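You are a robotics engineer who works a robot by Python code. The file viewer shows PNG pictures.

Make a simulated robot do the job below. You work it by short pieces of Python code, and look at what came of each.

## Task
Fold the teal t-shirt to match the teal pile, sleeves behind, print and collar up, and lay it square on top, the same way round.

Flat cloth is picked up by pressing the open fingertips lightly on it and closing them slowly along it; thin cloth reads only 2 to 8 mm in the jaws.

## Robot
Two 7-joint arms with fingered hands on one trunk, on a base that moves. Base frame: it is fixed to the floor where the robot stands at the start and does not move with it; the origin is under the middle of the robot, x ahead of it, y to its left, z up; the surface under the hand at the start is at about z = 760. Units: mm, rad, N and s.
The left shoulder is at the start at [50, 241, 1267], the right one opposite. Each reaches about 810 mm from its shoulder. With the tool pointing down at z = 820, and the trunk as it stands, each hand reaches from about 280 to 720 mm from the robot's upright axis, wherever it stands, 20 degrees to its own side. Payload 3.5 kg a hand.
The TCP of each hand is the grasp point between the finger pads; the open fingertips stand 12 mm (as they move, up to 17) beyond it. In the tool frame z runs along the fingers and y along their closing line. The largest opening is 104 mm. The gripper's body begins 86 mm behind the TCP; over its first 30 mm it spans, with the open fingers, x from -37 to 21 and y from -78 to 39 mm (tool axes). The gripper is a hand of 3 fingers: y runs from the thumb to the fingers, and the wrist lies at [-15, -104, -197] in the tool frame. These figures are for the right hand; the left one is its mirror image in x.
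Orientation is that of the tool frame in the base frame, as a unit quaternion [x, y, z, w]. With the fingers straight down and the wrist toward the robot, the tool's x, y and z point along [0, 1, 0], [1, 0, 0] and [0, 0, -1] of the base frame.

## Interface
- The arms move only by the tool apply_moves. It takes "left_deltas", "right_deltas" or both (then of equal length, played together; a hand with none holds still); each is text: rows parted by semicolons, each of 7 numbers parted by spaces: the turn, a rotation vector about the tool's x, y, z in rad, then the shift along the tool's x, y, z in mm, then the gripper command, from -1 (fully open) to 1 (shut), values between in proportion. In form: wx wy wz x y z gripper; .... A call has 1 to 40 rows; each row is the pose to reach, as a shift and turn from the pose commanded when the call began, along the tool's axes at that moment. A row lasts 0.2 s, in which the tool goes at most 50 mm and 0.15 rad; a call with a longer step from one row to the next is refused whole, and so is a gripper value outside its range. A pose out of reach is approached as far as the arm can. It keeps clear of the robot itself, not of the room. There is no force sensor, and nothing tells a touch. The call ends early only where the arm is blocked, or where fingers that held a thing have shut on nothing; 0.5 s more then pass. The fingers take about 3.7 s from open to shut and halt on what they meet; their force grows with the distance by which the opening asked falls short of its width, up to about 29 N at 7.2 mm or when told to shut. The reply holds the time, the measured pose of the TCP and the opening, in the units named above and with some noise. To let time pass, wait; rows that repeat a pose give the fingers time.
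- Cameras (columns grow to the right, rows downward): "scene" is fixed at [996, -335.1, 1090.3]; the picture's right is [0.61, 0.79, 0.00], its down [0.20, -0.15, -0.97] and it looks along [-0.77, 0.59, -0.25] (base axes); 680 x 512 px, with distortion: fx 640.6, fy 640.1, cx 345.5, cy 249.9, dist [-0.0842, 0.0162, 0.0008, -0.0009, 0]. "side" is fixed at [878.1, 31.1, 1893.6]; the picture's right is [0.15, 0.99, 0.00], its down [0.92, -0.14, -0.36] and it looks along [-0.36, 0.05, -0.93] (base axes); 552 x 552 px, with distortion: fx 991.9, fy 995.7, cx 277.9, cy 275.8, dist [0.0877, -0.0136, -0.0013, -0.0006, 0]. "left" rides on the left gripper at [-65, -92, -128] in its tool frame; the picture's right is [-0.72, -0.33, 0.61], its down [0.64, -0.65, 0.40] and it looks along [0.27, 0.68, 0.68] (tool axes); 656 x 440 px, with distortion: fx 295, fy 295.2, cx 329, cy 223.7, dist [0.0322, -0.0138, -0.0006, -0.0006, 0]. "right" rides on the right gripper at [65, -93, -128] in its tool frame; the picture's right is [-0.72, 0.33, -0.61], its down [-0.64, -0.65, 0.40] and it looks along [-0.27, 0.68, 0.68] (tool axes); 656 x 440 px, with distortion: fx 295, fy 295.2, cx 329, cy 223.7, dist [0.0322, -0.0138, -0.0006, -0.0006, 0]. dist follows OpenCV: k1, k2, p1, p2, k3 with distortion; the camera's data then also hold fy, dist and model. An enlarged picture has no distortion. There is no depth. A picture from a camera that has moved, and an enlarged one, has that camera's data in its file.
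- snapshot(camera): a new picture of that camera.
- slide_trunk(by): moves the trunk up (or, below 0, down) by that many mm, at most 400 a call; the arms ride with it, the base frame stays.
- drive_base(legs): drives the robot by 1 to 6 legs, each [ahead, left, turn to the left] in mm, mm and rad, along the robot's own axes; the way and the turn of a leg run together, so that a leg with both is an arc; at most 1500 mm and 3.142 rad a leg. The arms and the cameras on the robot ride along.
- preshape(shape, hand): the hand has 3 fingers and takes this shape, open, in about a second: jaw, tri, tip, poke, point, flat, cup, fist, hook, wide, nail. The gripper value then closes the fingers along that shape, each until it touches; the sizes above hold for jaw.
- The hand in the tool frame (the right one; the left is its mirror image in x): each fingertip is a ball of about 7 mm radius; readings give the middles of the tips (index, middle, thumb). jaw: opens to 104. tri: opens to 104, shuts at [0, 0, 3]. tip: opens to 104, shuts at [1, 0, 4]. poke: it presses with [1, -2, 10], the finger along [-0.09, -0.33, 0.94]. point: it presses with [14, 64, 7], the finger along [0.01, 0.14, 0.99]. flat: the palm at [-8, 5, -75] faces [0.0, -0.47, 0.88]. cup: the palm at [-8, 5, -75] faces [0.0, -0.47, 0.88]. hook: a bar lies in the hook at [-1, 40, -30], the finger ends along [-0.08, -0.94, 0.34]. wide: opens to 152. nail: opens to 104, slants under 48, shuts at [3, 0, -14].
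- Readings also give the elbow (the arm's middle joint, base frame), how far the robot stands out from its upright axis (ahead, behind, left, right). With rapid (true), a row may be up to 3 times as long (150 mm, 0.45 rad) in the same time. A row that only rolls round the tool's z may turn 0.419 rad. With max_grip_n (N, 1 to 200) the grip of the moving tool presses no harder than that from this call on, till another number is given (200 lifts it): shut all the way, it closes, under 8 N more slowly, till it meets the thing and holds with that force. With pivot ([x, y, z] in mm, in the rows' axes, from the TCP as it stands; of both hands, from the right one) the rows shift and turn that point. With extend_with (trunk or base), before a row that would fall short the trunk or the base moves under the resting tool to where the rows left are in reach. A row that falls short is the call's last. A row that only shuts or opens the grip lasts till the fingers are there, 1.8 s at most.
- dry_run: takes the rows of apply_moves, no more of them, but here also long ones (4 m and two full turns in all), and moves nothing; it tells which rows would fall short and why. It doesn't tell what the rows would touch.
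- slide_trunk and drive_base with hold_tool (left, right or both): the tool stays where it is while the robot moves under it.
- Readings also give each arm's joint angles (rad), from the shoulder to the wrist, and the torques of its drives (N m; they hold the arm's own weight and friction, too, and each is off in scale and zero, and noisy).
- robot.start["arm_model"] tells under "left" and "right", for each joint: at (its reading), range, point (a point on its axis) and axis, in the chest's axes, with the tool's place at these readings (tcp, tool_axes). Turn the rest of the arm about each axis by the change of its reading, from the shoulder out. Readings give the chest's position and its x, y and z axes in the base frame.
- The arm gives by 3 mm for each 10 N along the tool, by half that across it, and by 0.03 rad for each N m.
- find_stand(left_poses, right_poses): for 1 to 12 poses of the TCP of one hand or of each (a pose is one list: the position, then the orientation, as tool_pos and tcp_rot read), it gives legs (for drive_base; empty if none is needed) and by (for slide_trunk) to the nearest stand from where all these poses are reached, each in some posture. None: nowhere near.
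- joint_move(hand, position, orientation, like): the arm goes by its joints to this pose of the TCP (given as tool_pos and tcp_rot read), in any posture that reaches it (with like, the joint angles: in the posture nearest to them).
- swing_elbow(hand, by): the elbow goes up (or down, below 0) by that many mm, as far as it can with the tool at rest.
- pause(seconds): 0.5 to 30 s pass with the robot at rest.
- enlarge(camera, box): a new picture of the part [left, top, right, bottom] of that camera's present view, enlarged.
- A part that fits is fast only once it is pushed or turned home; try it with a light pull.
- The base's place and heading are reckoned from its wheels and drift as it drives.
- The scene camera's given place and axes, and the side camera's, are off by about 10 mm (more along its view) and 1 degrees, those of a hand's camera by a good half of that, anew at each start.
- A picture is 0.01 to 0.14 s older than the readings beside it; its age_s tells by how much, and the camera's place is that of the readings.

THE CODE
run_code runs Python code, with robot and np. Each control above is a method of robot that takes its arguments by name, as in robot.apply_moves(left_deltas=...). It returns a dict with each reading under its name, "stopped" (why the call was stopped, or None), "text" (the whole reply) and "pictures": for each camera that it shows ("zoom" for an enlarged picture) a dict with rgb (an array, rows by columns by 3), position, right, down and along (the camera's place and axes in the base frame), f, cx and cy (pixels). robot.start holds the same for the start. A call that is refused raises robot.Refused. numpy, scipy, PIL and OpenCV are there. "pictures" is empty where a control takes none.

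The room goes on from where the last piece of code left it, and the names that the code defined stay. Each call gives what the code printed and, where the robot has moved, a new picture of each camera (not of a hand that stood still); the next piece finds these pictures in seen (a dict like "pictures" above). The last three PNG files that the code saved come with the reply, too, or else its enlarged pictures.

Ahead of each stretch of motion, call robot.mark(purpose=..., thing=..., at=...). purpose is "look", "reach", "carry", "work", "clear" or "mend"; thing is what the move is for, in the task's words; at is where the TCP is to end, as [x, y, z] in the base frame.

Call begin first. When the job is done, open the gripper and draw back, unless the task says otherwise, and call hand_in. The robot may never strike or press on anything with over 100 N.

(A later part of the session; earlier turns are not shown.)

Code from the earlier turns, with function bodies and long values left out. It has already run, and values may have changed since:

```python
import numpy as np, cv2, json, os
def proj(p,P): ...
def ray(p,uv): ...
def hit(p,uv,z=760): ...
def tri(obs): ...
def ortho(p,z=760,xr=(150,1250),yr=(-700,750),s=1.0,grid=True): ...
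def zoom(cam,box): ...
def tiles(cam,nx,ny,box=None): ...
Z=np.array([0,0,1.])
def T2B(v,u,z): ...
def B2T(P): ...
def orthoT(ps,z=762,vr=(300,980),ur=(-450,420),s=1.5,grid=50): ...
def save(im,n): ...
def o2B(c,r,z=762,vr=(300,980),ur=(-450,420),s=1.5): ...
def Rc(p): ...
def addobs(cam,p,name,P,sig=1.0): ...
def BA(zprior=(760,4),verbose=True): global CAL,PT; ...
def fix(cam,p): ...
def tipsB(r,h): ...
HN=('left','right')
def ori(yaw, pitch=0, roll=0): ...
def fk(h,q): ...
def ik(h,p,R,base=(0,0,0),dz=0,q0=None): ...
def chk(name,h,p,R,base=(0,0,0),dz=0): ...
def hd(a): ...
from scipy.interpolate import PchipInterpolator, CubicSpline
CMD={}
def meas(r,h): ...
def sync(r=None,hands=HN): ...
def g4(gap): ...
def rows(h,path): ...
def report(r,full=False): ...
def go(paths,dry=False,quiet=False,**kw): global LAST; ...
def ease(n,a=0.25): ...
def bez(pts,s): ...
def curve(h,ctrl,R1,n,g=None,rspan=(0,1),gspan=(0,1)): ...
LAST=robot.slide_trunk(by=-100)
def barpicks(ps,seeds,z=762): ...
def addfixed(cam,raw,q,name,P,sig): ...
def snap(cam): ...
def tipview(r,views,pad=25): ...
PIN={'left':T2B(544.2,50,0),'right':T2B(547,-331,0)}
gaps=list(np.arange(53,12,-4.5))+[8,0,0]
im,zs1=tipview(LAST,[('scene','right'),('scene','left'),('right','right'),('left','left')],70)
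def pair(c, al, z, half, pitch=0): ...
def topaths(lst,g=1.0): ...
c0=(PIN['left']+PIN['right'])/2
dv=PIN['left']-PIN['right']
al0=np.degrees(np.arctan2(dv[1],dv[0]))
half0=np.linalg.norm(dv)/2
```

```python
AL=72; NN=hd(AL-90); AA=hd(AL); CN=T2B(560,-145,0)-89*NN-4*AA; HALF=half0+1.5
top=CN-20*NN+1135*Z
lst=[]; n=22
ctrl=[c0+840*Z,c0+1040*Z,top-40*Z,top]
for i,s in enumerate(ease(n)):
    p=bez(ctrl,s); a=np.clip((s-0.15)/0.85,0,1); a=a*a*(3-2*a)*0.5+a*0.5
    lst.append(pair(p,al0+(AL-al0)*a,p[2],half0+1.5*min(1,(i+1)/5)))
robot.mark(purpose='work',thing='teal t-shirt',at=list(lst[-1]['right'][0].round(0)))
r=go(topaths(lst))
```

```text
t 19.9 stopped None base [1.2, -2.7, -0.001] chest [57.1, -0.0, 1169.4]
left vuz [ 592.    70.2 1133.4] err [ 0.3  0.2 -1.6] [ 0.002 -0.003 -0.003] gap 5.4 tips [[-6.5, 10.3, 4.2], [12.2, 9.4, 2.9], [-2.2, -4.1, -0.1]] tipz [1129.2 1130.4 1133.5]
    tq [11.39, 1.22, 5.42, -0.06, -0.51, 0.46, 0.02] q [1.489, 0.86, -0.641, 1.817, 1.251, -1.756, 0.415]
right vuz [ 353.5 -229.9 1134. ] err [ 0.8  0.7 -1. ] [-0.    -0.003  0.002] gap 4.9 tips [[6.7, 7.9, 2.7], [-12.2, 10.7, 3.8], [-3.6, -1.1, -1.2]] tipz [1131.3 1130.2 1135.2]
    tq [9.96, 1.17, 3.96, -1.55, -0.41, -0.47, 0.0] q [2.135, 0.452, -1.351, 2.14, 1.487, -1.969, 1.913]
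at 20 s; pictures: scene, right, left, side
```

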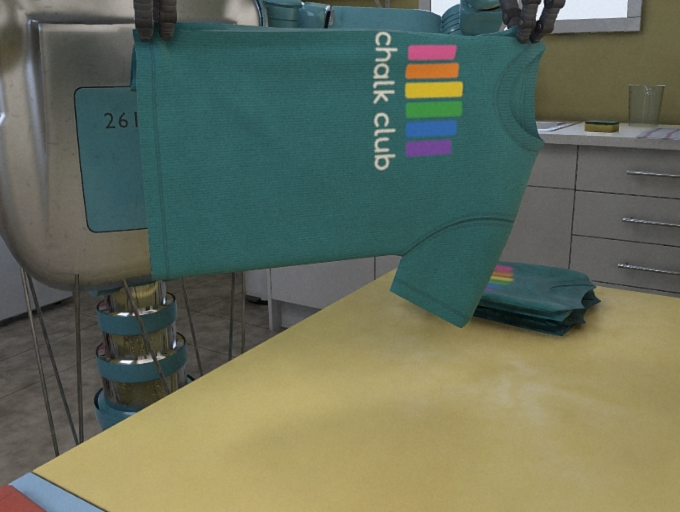

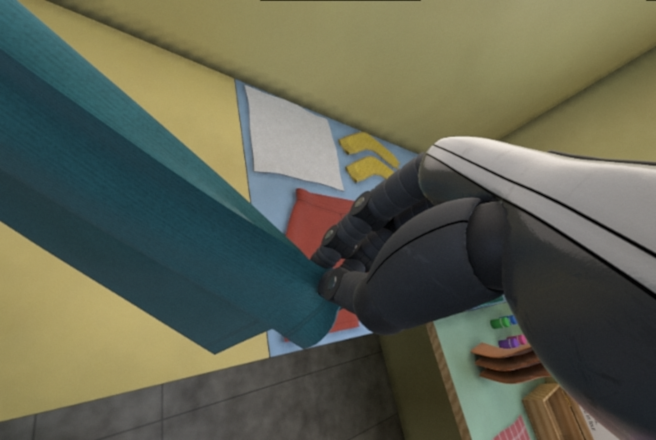

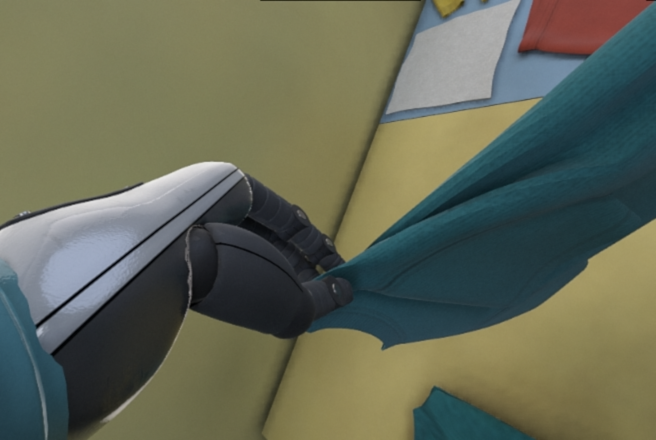

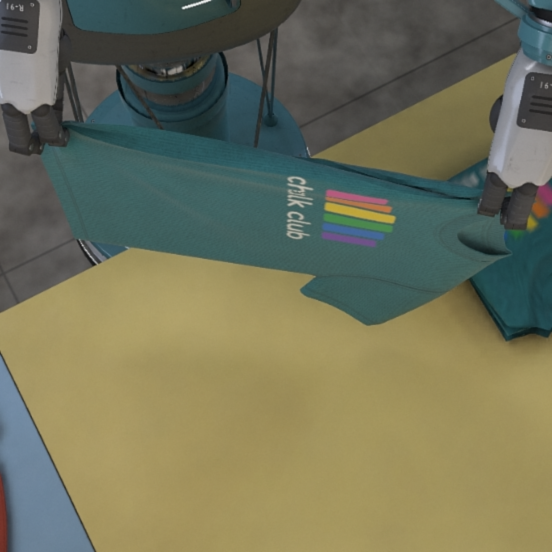

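```python
SC=fix('scene',seen['scene']); SD=fix('side',seen['side'])
def B2S(P): d=np.asarray(P)-CN; return np.stack([d@NN,d@AA,np.asarray(P)[...,2]],-1)
def S2B(n,a,z): return CN+n*NN+a*AA+z*Z
for nme,(a,b) in dict(hemF=((151,281),(74,238)),pitF=((402,256),(316,276)),slF=((391,291),(300,291)),suF=((462,327),(369,325)),colF=((543,143),(511,253)),pink=((432,52),(357,196)),yel=((434,90),(360,213)),green=((434,109),(359,223)),purp=((429,148),(349,240))).items():
    X,e_=tri([(SC,a),(SD,b)]); print(nme,B2S(X).round(1),e_)
for h in HN: print(h,B2S(LAST[h+'_tool_pos']).round(1))
a=zoom('scene',[110,0,230,110]); b=zoom('scene',[450,0,580,110]); c=zoom('left',[290,180,656,400]); d=zoom('right',[60,150,400,380])
def mont(ps,nc=2):
    ims=[]
    for z_ in ps:
        im=z_['rgb'] if isinstance(z_,dict) else z_; p=np.zeros((552,680,3),np.uint8); p[:im.shape[0],:im.shape[1]]=im[:552,:680]; ims.append(p)
    while len(ims)%nc: ims.append(np.zeros((552,680,3),np.uint8))
    return np.vstack([np.hstack(ims[i:i+nc]) for i in range(0,len(ims),nc)])
save(mont([a,b,c,d]),'det.png')
```

```text
hemF [ -11.1 -216.8  900.6] [array([-0.8, -0.2]), array([0.7, 0.3])]
pitF [-13.3  48.9 896.2] [array([-0.1, -0. ]), array([0.1, 0.1])]
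slF [ -7.1  33.3 859.7] [array([-0.2, -0. ]), array([0.1, 0.1])]
suF [  2.1 117.3 808.4] [array([-1.1, -0.2]), array([0.8, 0.7])]
colF [ -22.4  232.7 1010.8] [array([-0., -0.]), array([0., 0.])]
pink [  -7.6   77.9 1111.3] [array([-0.3, -0.1]), array([0.3, 0.2])]
yel [ -10.5   82.9 1072.9] [array([0.1, 0. ]), array([-0.1, -0.1])]
green [  -9.9   83.3 1053.4] [array([0.4, 0.1]), array([-0.4, -0.3])]
purp [  -9.    77.3 1013. ] [array([-0., -0.]), array([0., 0.])]
left [ -20.   192.4 1133.4]
right [ -19.8 -191.  1134. ]
at 20 s; pictures: det.png
```

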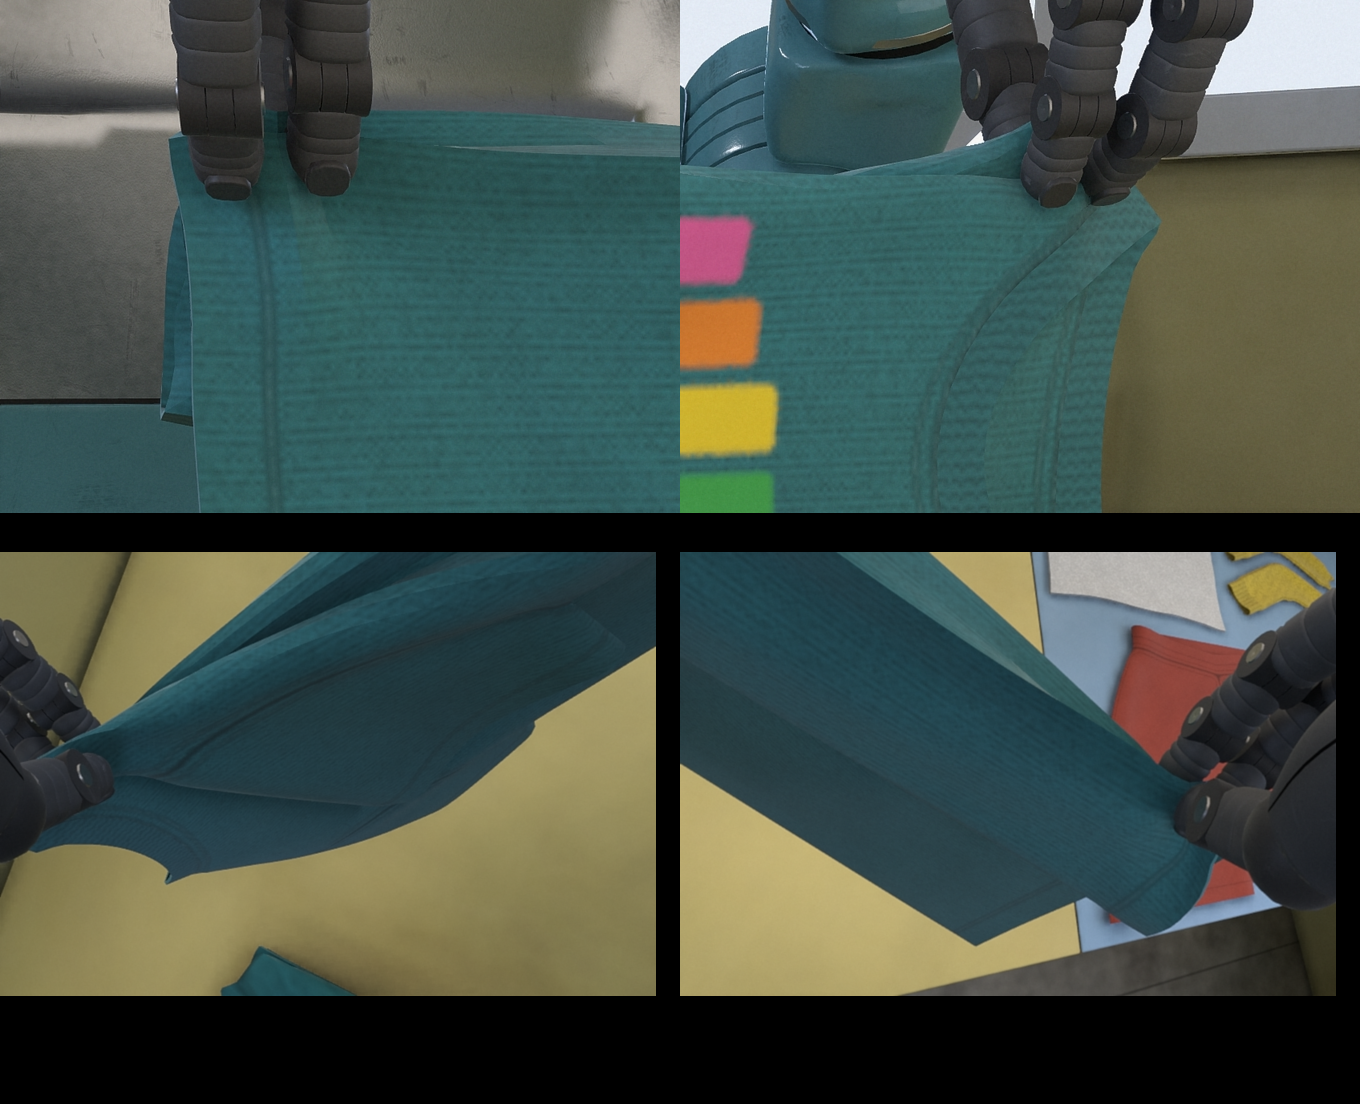

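```python
def spl(keys,n,a=0.2):
    K=np.array(keys,float); d=np.r_[0,np.cumsum(np.linalg.norm(np.diff(K[:,:2],axis=0),axis=1))]; f=PchipInterpolator(d/d[-1],K)
    return f(ease(n,a))
keys=[(-20,1135,0),(-14,1096,0),(6,1082,1),(45,1068,3),(95,1030,7),(145,980,11),(180,941,14),(198,916,15)]
lst=[pair(S2B(n_,0,0),AL,z_,HALF,p_) for n_,z_,p_ in spl(keys,24)]
go(topaths(lst),dry=True)
robot.mark(purpose='work',thing='teal t-shirt',at=list(lst[-1]['right'][0].round(0)))
r=go(topaths(lst))
```

```text
every row is in reach
left fingertips at the last pose, as now bent (base frame): [[746.0, 197.0, 913.0], [750.0, 214.0, 914.0], [733.0, 205.0, 912.0]]
right fingertips at the last pose, as now bent (base frame): [[629.0, -157.0, 915.0], [626.0, -175.0, 914.0], [617.0, -162.0, 916.0]]
t 25.6 stopped None base [1.2, -2.7, -0.001] chest [57.2, -0.0, 1169.1]
left vuz [762.2 -65.8 914.2] err [-0.1 -0.1 -1.8] [ 0.003 -0.001 -0.005] gap 5.4 tips [[-6.0, 12.3, 3.9], [12.2, 9.4, 2.9], [-2.2, -4.1, -0.1]] tipz [913.6 913.8 913.3]
    tq [14.23, 1.02, 4.47, 3.21, -0.38, 0.87, 0.0] q [1.215, 0.435, -0.799, 1.068, 0.826, -0.855, 0.094]
right vuz [ 523.9 -366.   914.8] err [ 0.6  0.3 -1.2] [ 0.005 -0.005 -0.001] gap 4.8 tips [[6.7, 7.9, 2.7], [-12.2, 10.7, 3.8], [-3.6, -1.1, -1.2]] tipz [914.2 913.9 915.7]
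    tq [13.96, 0.66, 4.71, -0.45, -0.58, -0.5, 0.11] q [1.81, 0.497, -1.963, 1.735, 0.642, -1.328, 1.834]
at 26 s; pictures: scene, right, left, side
```

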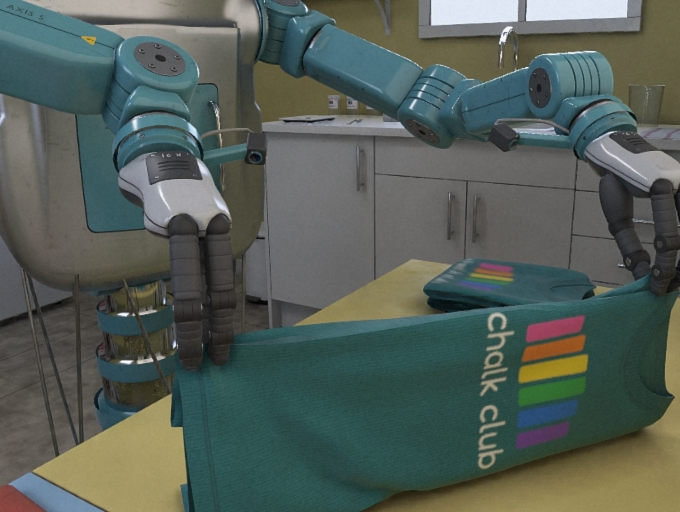

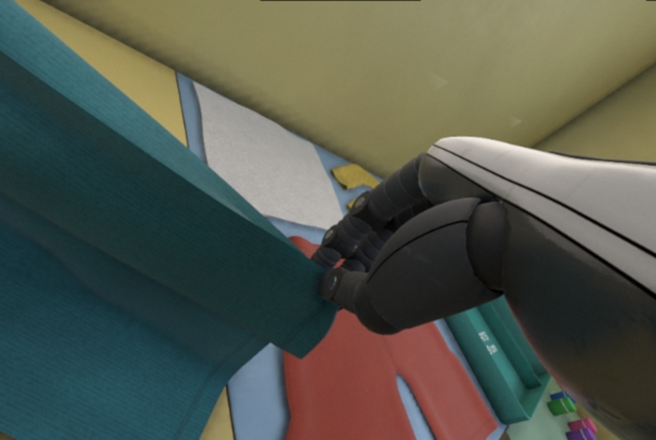

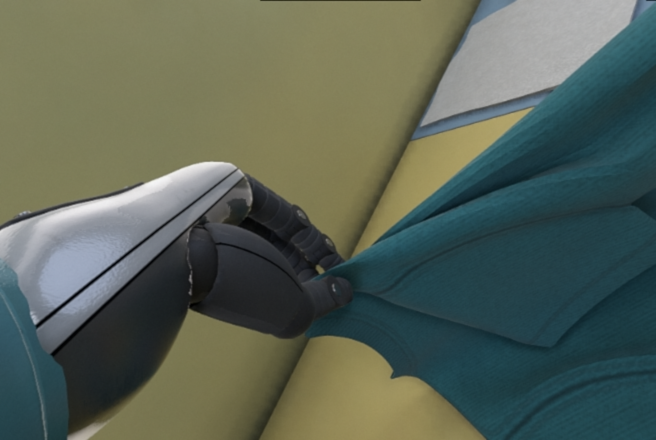

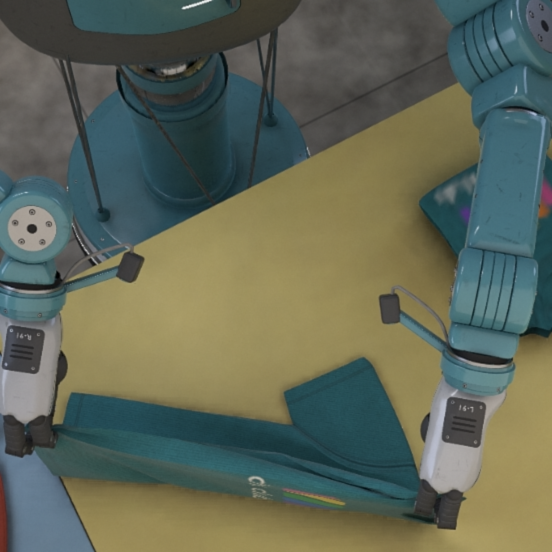

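```python
def orthoS(ps,z=763,nr=(-80,260),ar=(-280,300),s=2.2,grid=20,O=None,A=None):
    if isinstance(ps,dict): ps=[ps]
    O=CN if O is None else O; A=AA if A is None else A; N=np.array([A[1],-A[0],0])
    ns=nr[1]-np.arange(int((nr[1]-nr[0])*s))/s; as_=ar[1]-np.arange(int((ar[1]-ar[0])*s))/s
    a,b=np.meshgrid(ns,as_,indexing='ij'); P=np.array([O[0],O[1],z])+a[...,None]*N+b[...,None]*A
    im=np.zeros(a.shape+(3,),np.uint8); best=np.zeros(a.shape)
    for p in ps:
        uv=proj(p,P).astype(np.float32); H,W=p['rgb'].shape[:2]
        m=np.minimum(np.minimum(uv[...,0],W-1-uv[...,0]),np.minimum(uv[...,1],H-1-uv[...,1])); m=np.where((P-p['position'])@p['along']>0,m,-1)
        t=cv2.remap(p['rgb'],uv[...,0],uv[...,1],cv2.INTER_LINEAR); sel=m>best; im[sel]=t[sel]; best[sel]=m[sel]
    im=(255*(im/255.)**0.75).astype(np.uint8)
    if grid:
        ov=im.copy()
        for x in range(-1000,2000,grid):
            r=int(round((nr[1]-x)*s)); cv2.line(ov,(0,r),(im.shape[1],r),(255,255,255),1); c=int(round((ar[1]-x)*s)); cv2.line(ov,(c,0),(c,im.shape[0]),(255,255,255),1)
        im=cv2.addWeighted(im,0.8,ov,0.2,0)
        for x in range(-1000,2000,grid):
            r=int(round((nr[1]-x)*s)); cv2.putText(im,str(x),(2,r-2),0,0.4,(0,0,0),1); c=int(round((ar[1]-x)*s)); cv2.putText(im,str(x),(c+2,12),0,0.4,(0,0,0),1)
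    return im
def sidetiles(box=(0,200,552,552),nx=3,ny=2): return [fix('side',p) for p in tiles('side',nx,ny,list(box))]
save(orthoS(sidetiles()),'o_side.png')
SC=fix('scene',seen['scene']); SD=fix('side',seen['side']); LC=fix('left',seen['left']); RC=fix('right',seen['right'])
X,e_=tri([(SC,(181,486)),(SD,(71,393))]); print('hem corner',B2S(X).round(1),e_)
print('near sleeve tip ray',[B2S(hit(LC,(553,346),z)).round() for z in (765,775,785)])
```

```text
hem corner [ 125.6 -213.8  762.1] [array([-0.1,  0. ]), array([ 0., -0.])]
near sleeve tip ray [array([178., 120., 765.]), array([174., 120., 775.]), array([169., 120., 785.])]
at 26 s; pictures: o_side.png
```

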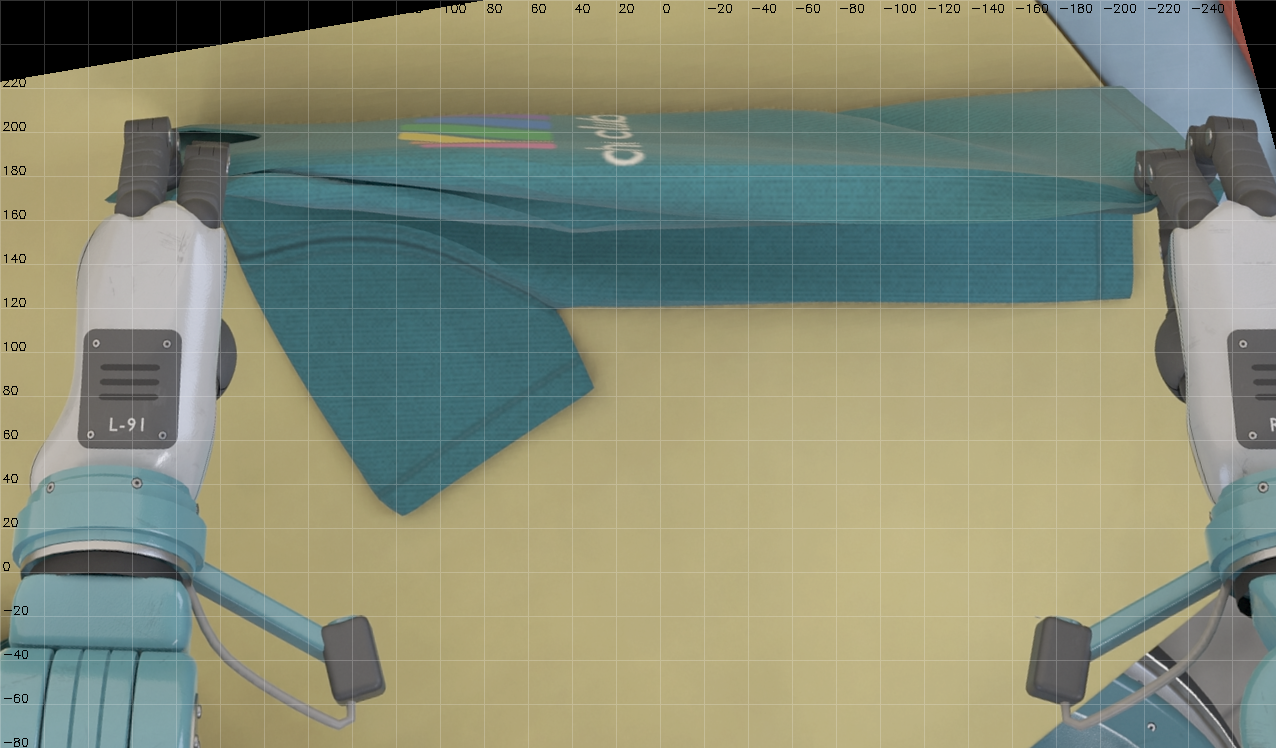

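```python
keys=[(198,916,15),(172,908,16),(148,890,17),(110,855,20),(70,817,23),(45,795,25),(32,785,25)]
lst=[pair(S2B(n_,0,0),AL,z_,HALF,p_) for n_,z_,p_ in spl(keys,18)]
go(topaths(lst),dry=True)
robot.mark(purpose='work',thing='teal t-shirt',at=list(lst[-1]['right'][0].round(0)))
r=go(topaths(lst))
save(orthoS(sidetiles(),z=768),'o_side.png')
```

```text
every row is in reach
left fingertips at the last pose, as now bent (base frame): [[589.0, 248.0, 785.0], [592.0, 266.0, 785.0], [576.0, 256.0, 781.0]]
right fingertips at the last pose, as now bent (base frame): [[471.0, -106.0, 785.0], [469.0, -124.0, 785.0], [459.0, -111.0, 785.0]]
t 30.5 stopped None base [1.2, -2.7, -0.001] chest [57.3, -0.0, 1169.0]
left vuz [632.2  37.9 783.8] err [-0.2  0.3 -1.2] [ 0.002 -0.002 -0.   ] gap 5.4 tips [[-6.0, 12.3, 3.9], [12.2, 9.4, 2.9], [-2.2, -4.1, -0.1]] tipz [785.5 785.1 782.2]
    tq [7.89, 5.15, 5.33, 2.97, -0.33, 0.66, -0.02] q [0.454, 0.798, -0.62, 1.696, 0.403, -0.457, 0.471]
right vuz [ 394.1 -263.4  784.2] err [ 0.7 -0.5 -0.8] [ 0.003 -0.003 -0.001] gap 2.6 tips [[7.9, 7.2, 2.4], [-12.9, 10.7, 3.9], [-3.1, -0.3, 0.6]] tipz [785.  785.2 783.5]
    tq [10.73, 0.11, 3.3, 1.6, -0.19, -0.7, 0.06] q [1.429, 0.272, -2.196, 1.976, 0.178, -1.862, 2.347]
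at 31 s; pictures: scene, right, left, side, o_side.png
```

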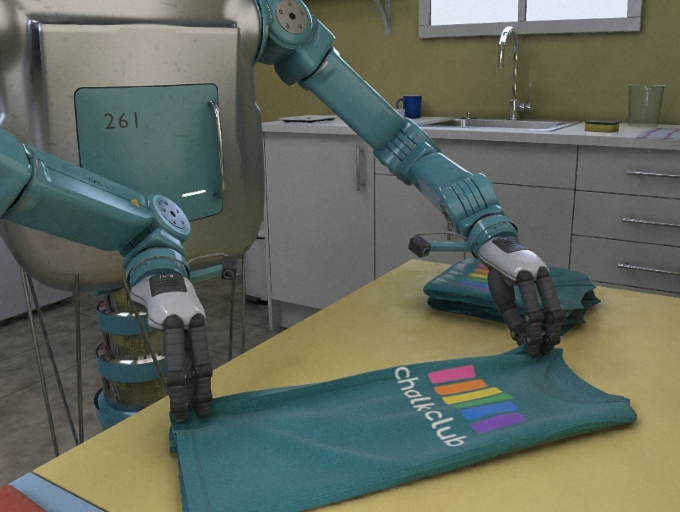

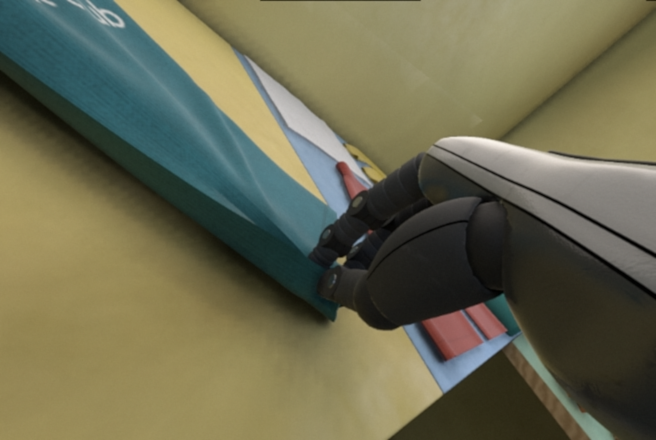

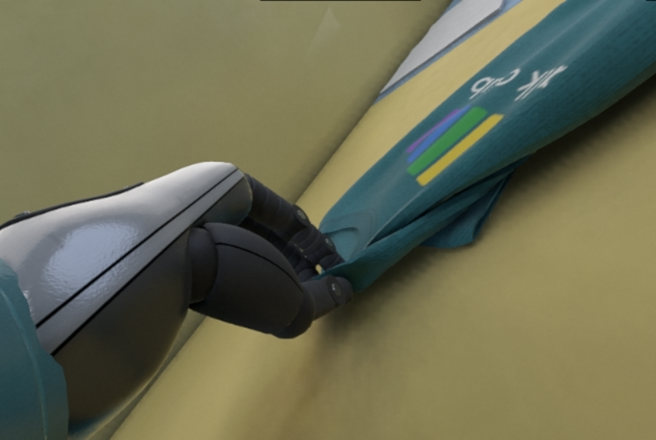

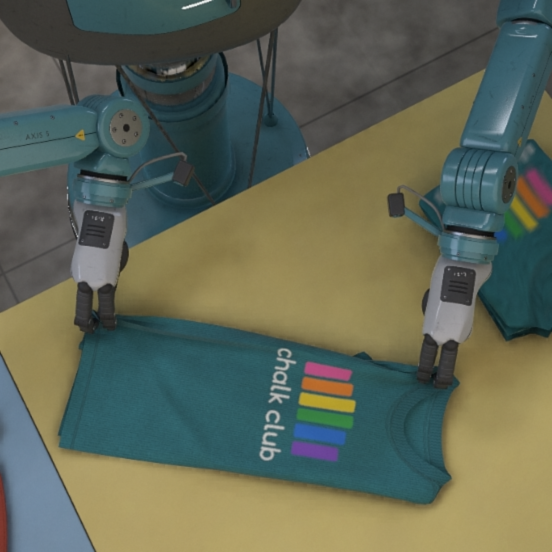

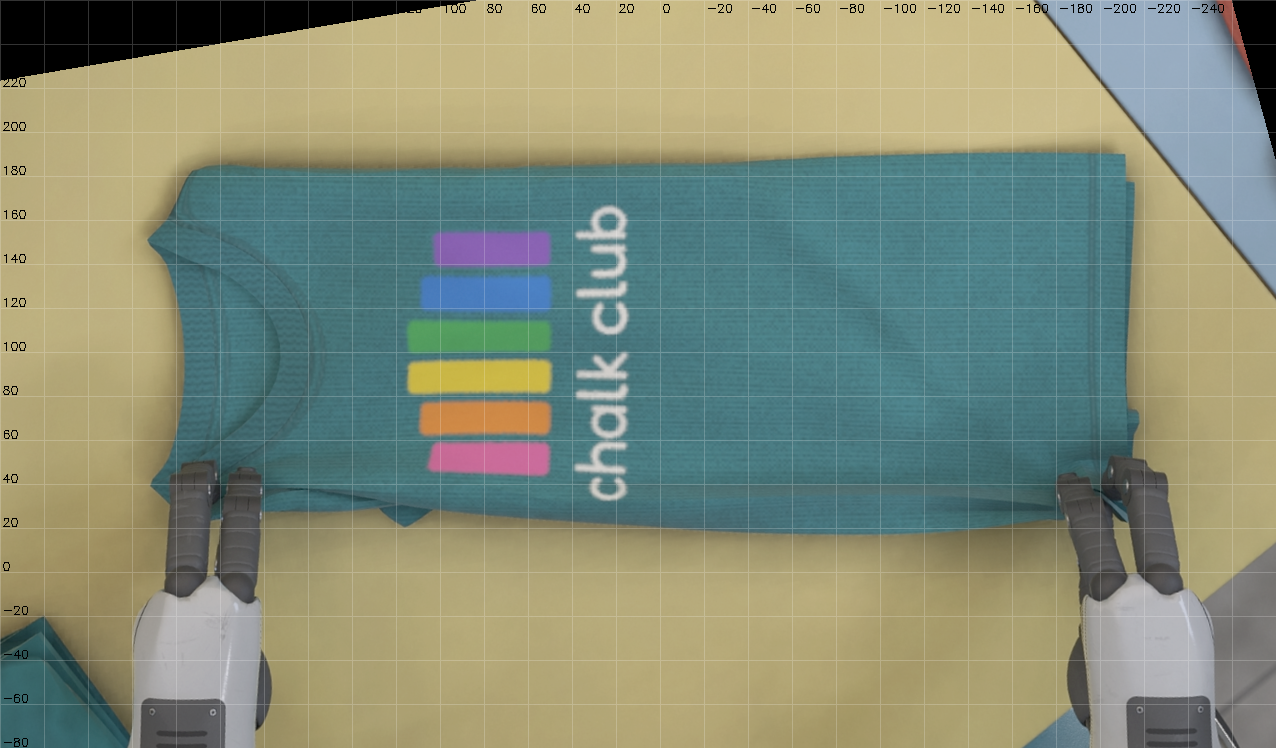

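```python
def br(z_,g=0.7): return (255*(z_['rgb']/255.)**g).astype(np.uint8)
a=zoom('scene',[140,385,300,512]); b=zoom('scene',[490,320,650,440]); c=zoom('left',[300,130,570,320]); d=zoom('right',[170,180,400,345])
e1=zoom('side',[50,295,160,405]); e2=zoom('side',[345,325,465,445])
save(mont([br(x) for x in (a,b,c,d,e1,e2)]),'det.png')
```

```text
at 31 s; pictures: det.png
```

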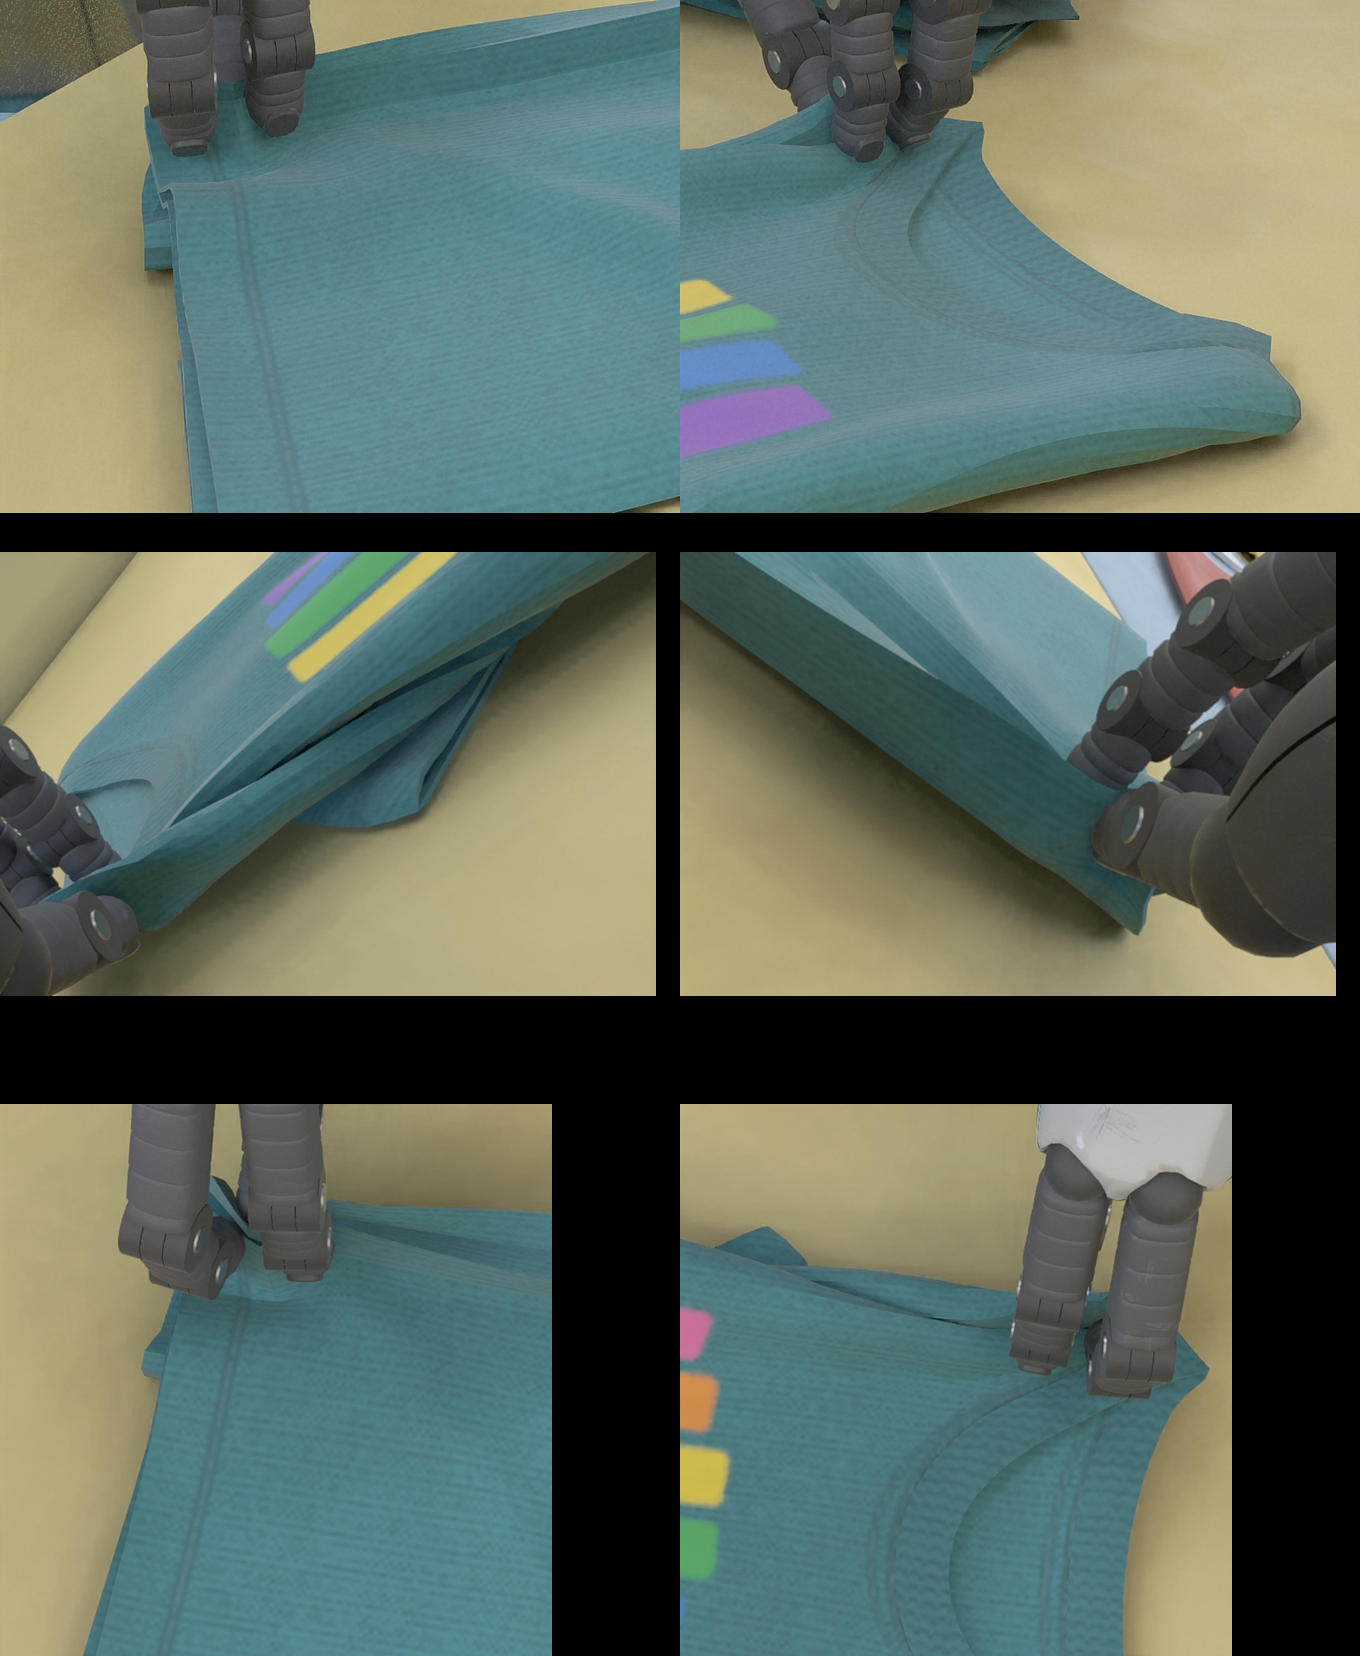

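```python
keys=[(32,785,5),(29,785,11),(26,785.5,17),(23,786.5,23),(20,788,29),(17,790,35),(13,795,40),(8,805,44),(3,820,48),(0,838,52),(0,852,56),(0,860,58)]
lst=[pair(S2B(n_,0,0),AL,z_,HALF,25) for n_,z_,g_ in keys[1:]]
paths={h:[(q[h][0],q[h][1],g4(k[2])) for q,k in zip(lst,keys[1:])] for h in HN}
go(paths,dry=True)
robot.mark(purpose='clear',thing='teal t-shirt',at=list(lst[-1]['right'][0].round(0)))
r=go(paths)
ST=sidetiles(); save(orthoS(ST,z=768),'o_side.png')
a=zoom('scene',[140,370,330,512]); b=zoom('scene',[440,300,650,458]); c=zoom('left',[280,100,656,400]); d=zoom('right',[0,60,400,400])
save(mont([br(x) for x in (a,b,c,d)]),'det.png')
```

```text
every row is in reach
left fingertips at the last pose, as now bent (base frame): [[559.0, 257.0, 860.0], [562.0, 276.0, 860.0], [545.0, 266.0, 856.0]]
right fingertips at the last pose, as now bent (base frame): [[441.0, -94.0, 860.0], [437.0, -114.0, 860.0], [430.0, -101.0, 859.0]]
t 33.2 stopped None base [1.2, -2.7, -0.001] chest [57.3, -0.1, 1168.3]
left vuz [607.2  58.  859. ] err [-0.2  0.5 -1. ] [ 0.003 -0.    -0.002] gap 55.9 tips [[-6.4, 36.4, 3.4], [10.8, 36.1, 3.5], [0.6, -36.2, 3.7]] tipz [871.2 871.  840.5]
    tq [7.3, 6.75, 5.68, 3.59, -0.21, 0.62, 0.09] q [0.403, 0.972, -0.51, 1.991, 0.471, -0.627, 0.56]
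right vuz [ 368.7 -243.5  859.4] err [ 0.3 -0.5 -0.6] [ 0.003 -0.003 -0.001] gap 56.4 tips [[5.8, 36.5, 4.1], [-11.6, 36.1, 3.8], [-0.2, -35.7, 3.2]] tipz [871.  871.2 841.5]
    tq [11.07, -0.46, 3.26, 1.11, -0.33, -0.66, 0.08] q [1.672, 0.178, -2.213, 2.229, 0.464, -2.009, 2.506]
at 33 s; pictures: scene, right, left, side, o_side.png, det.png
```

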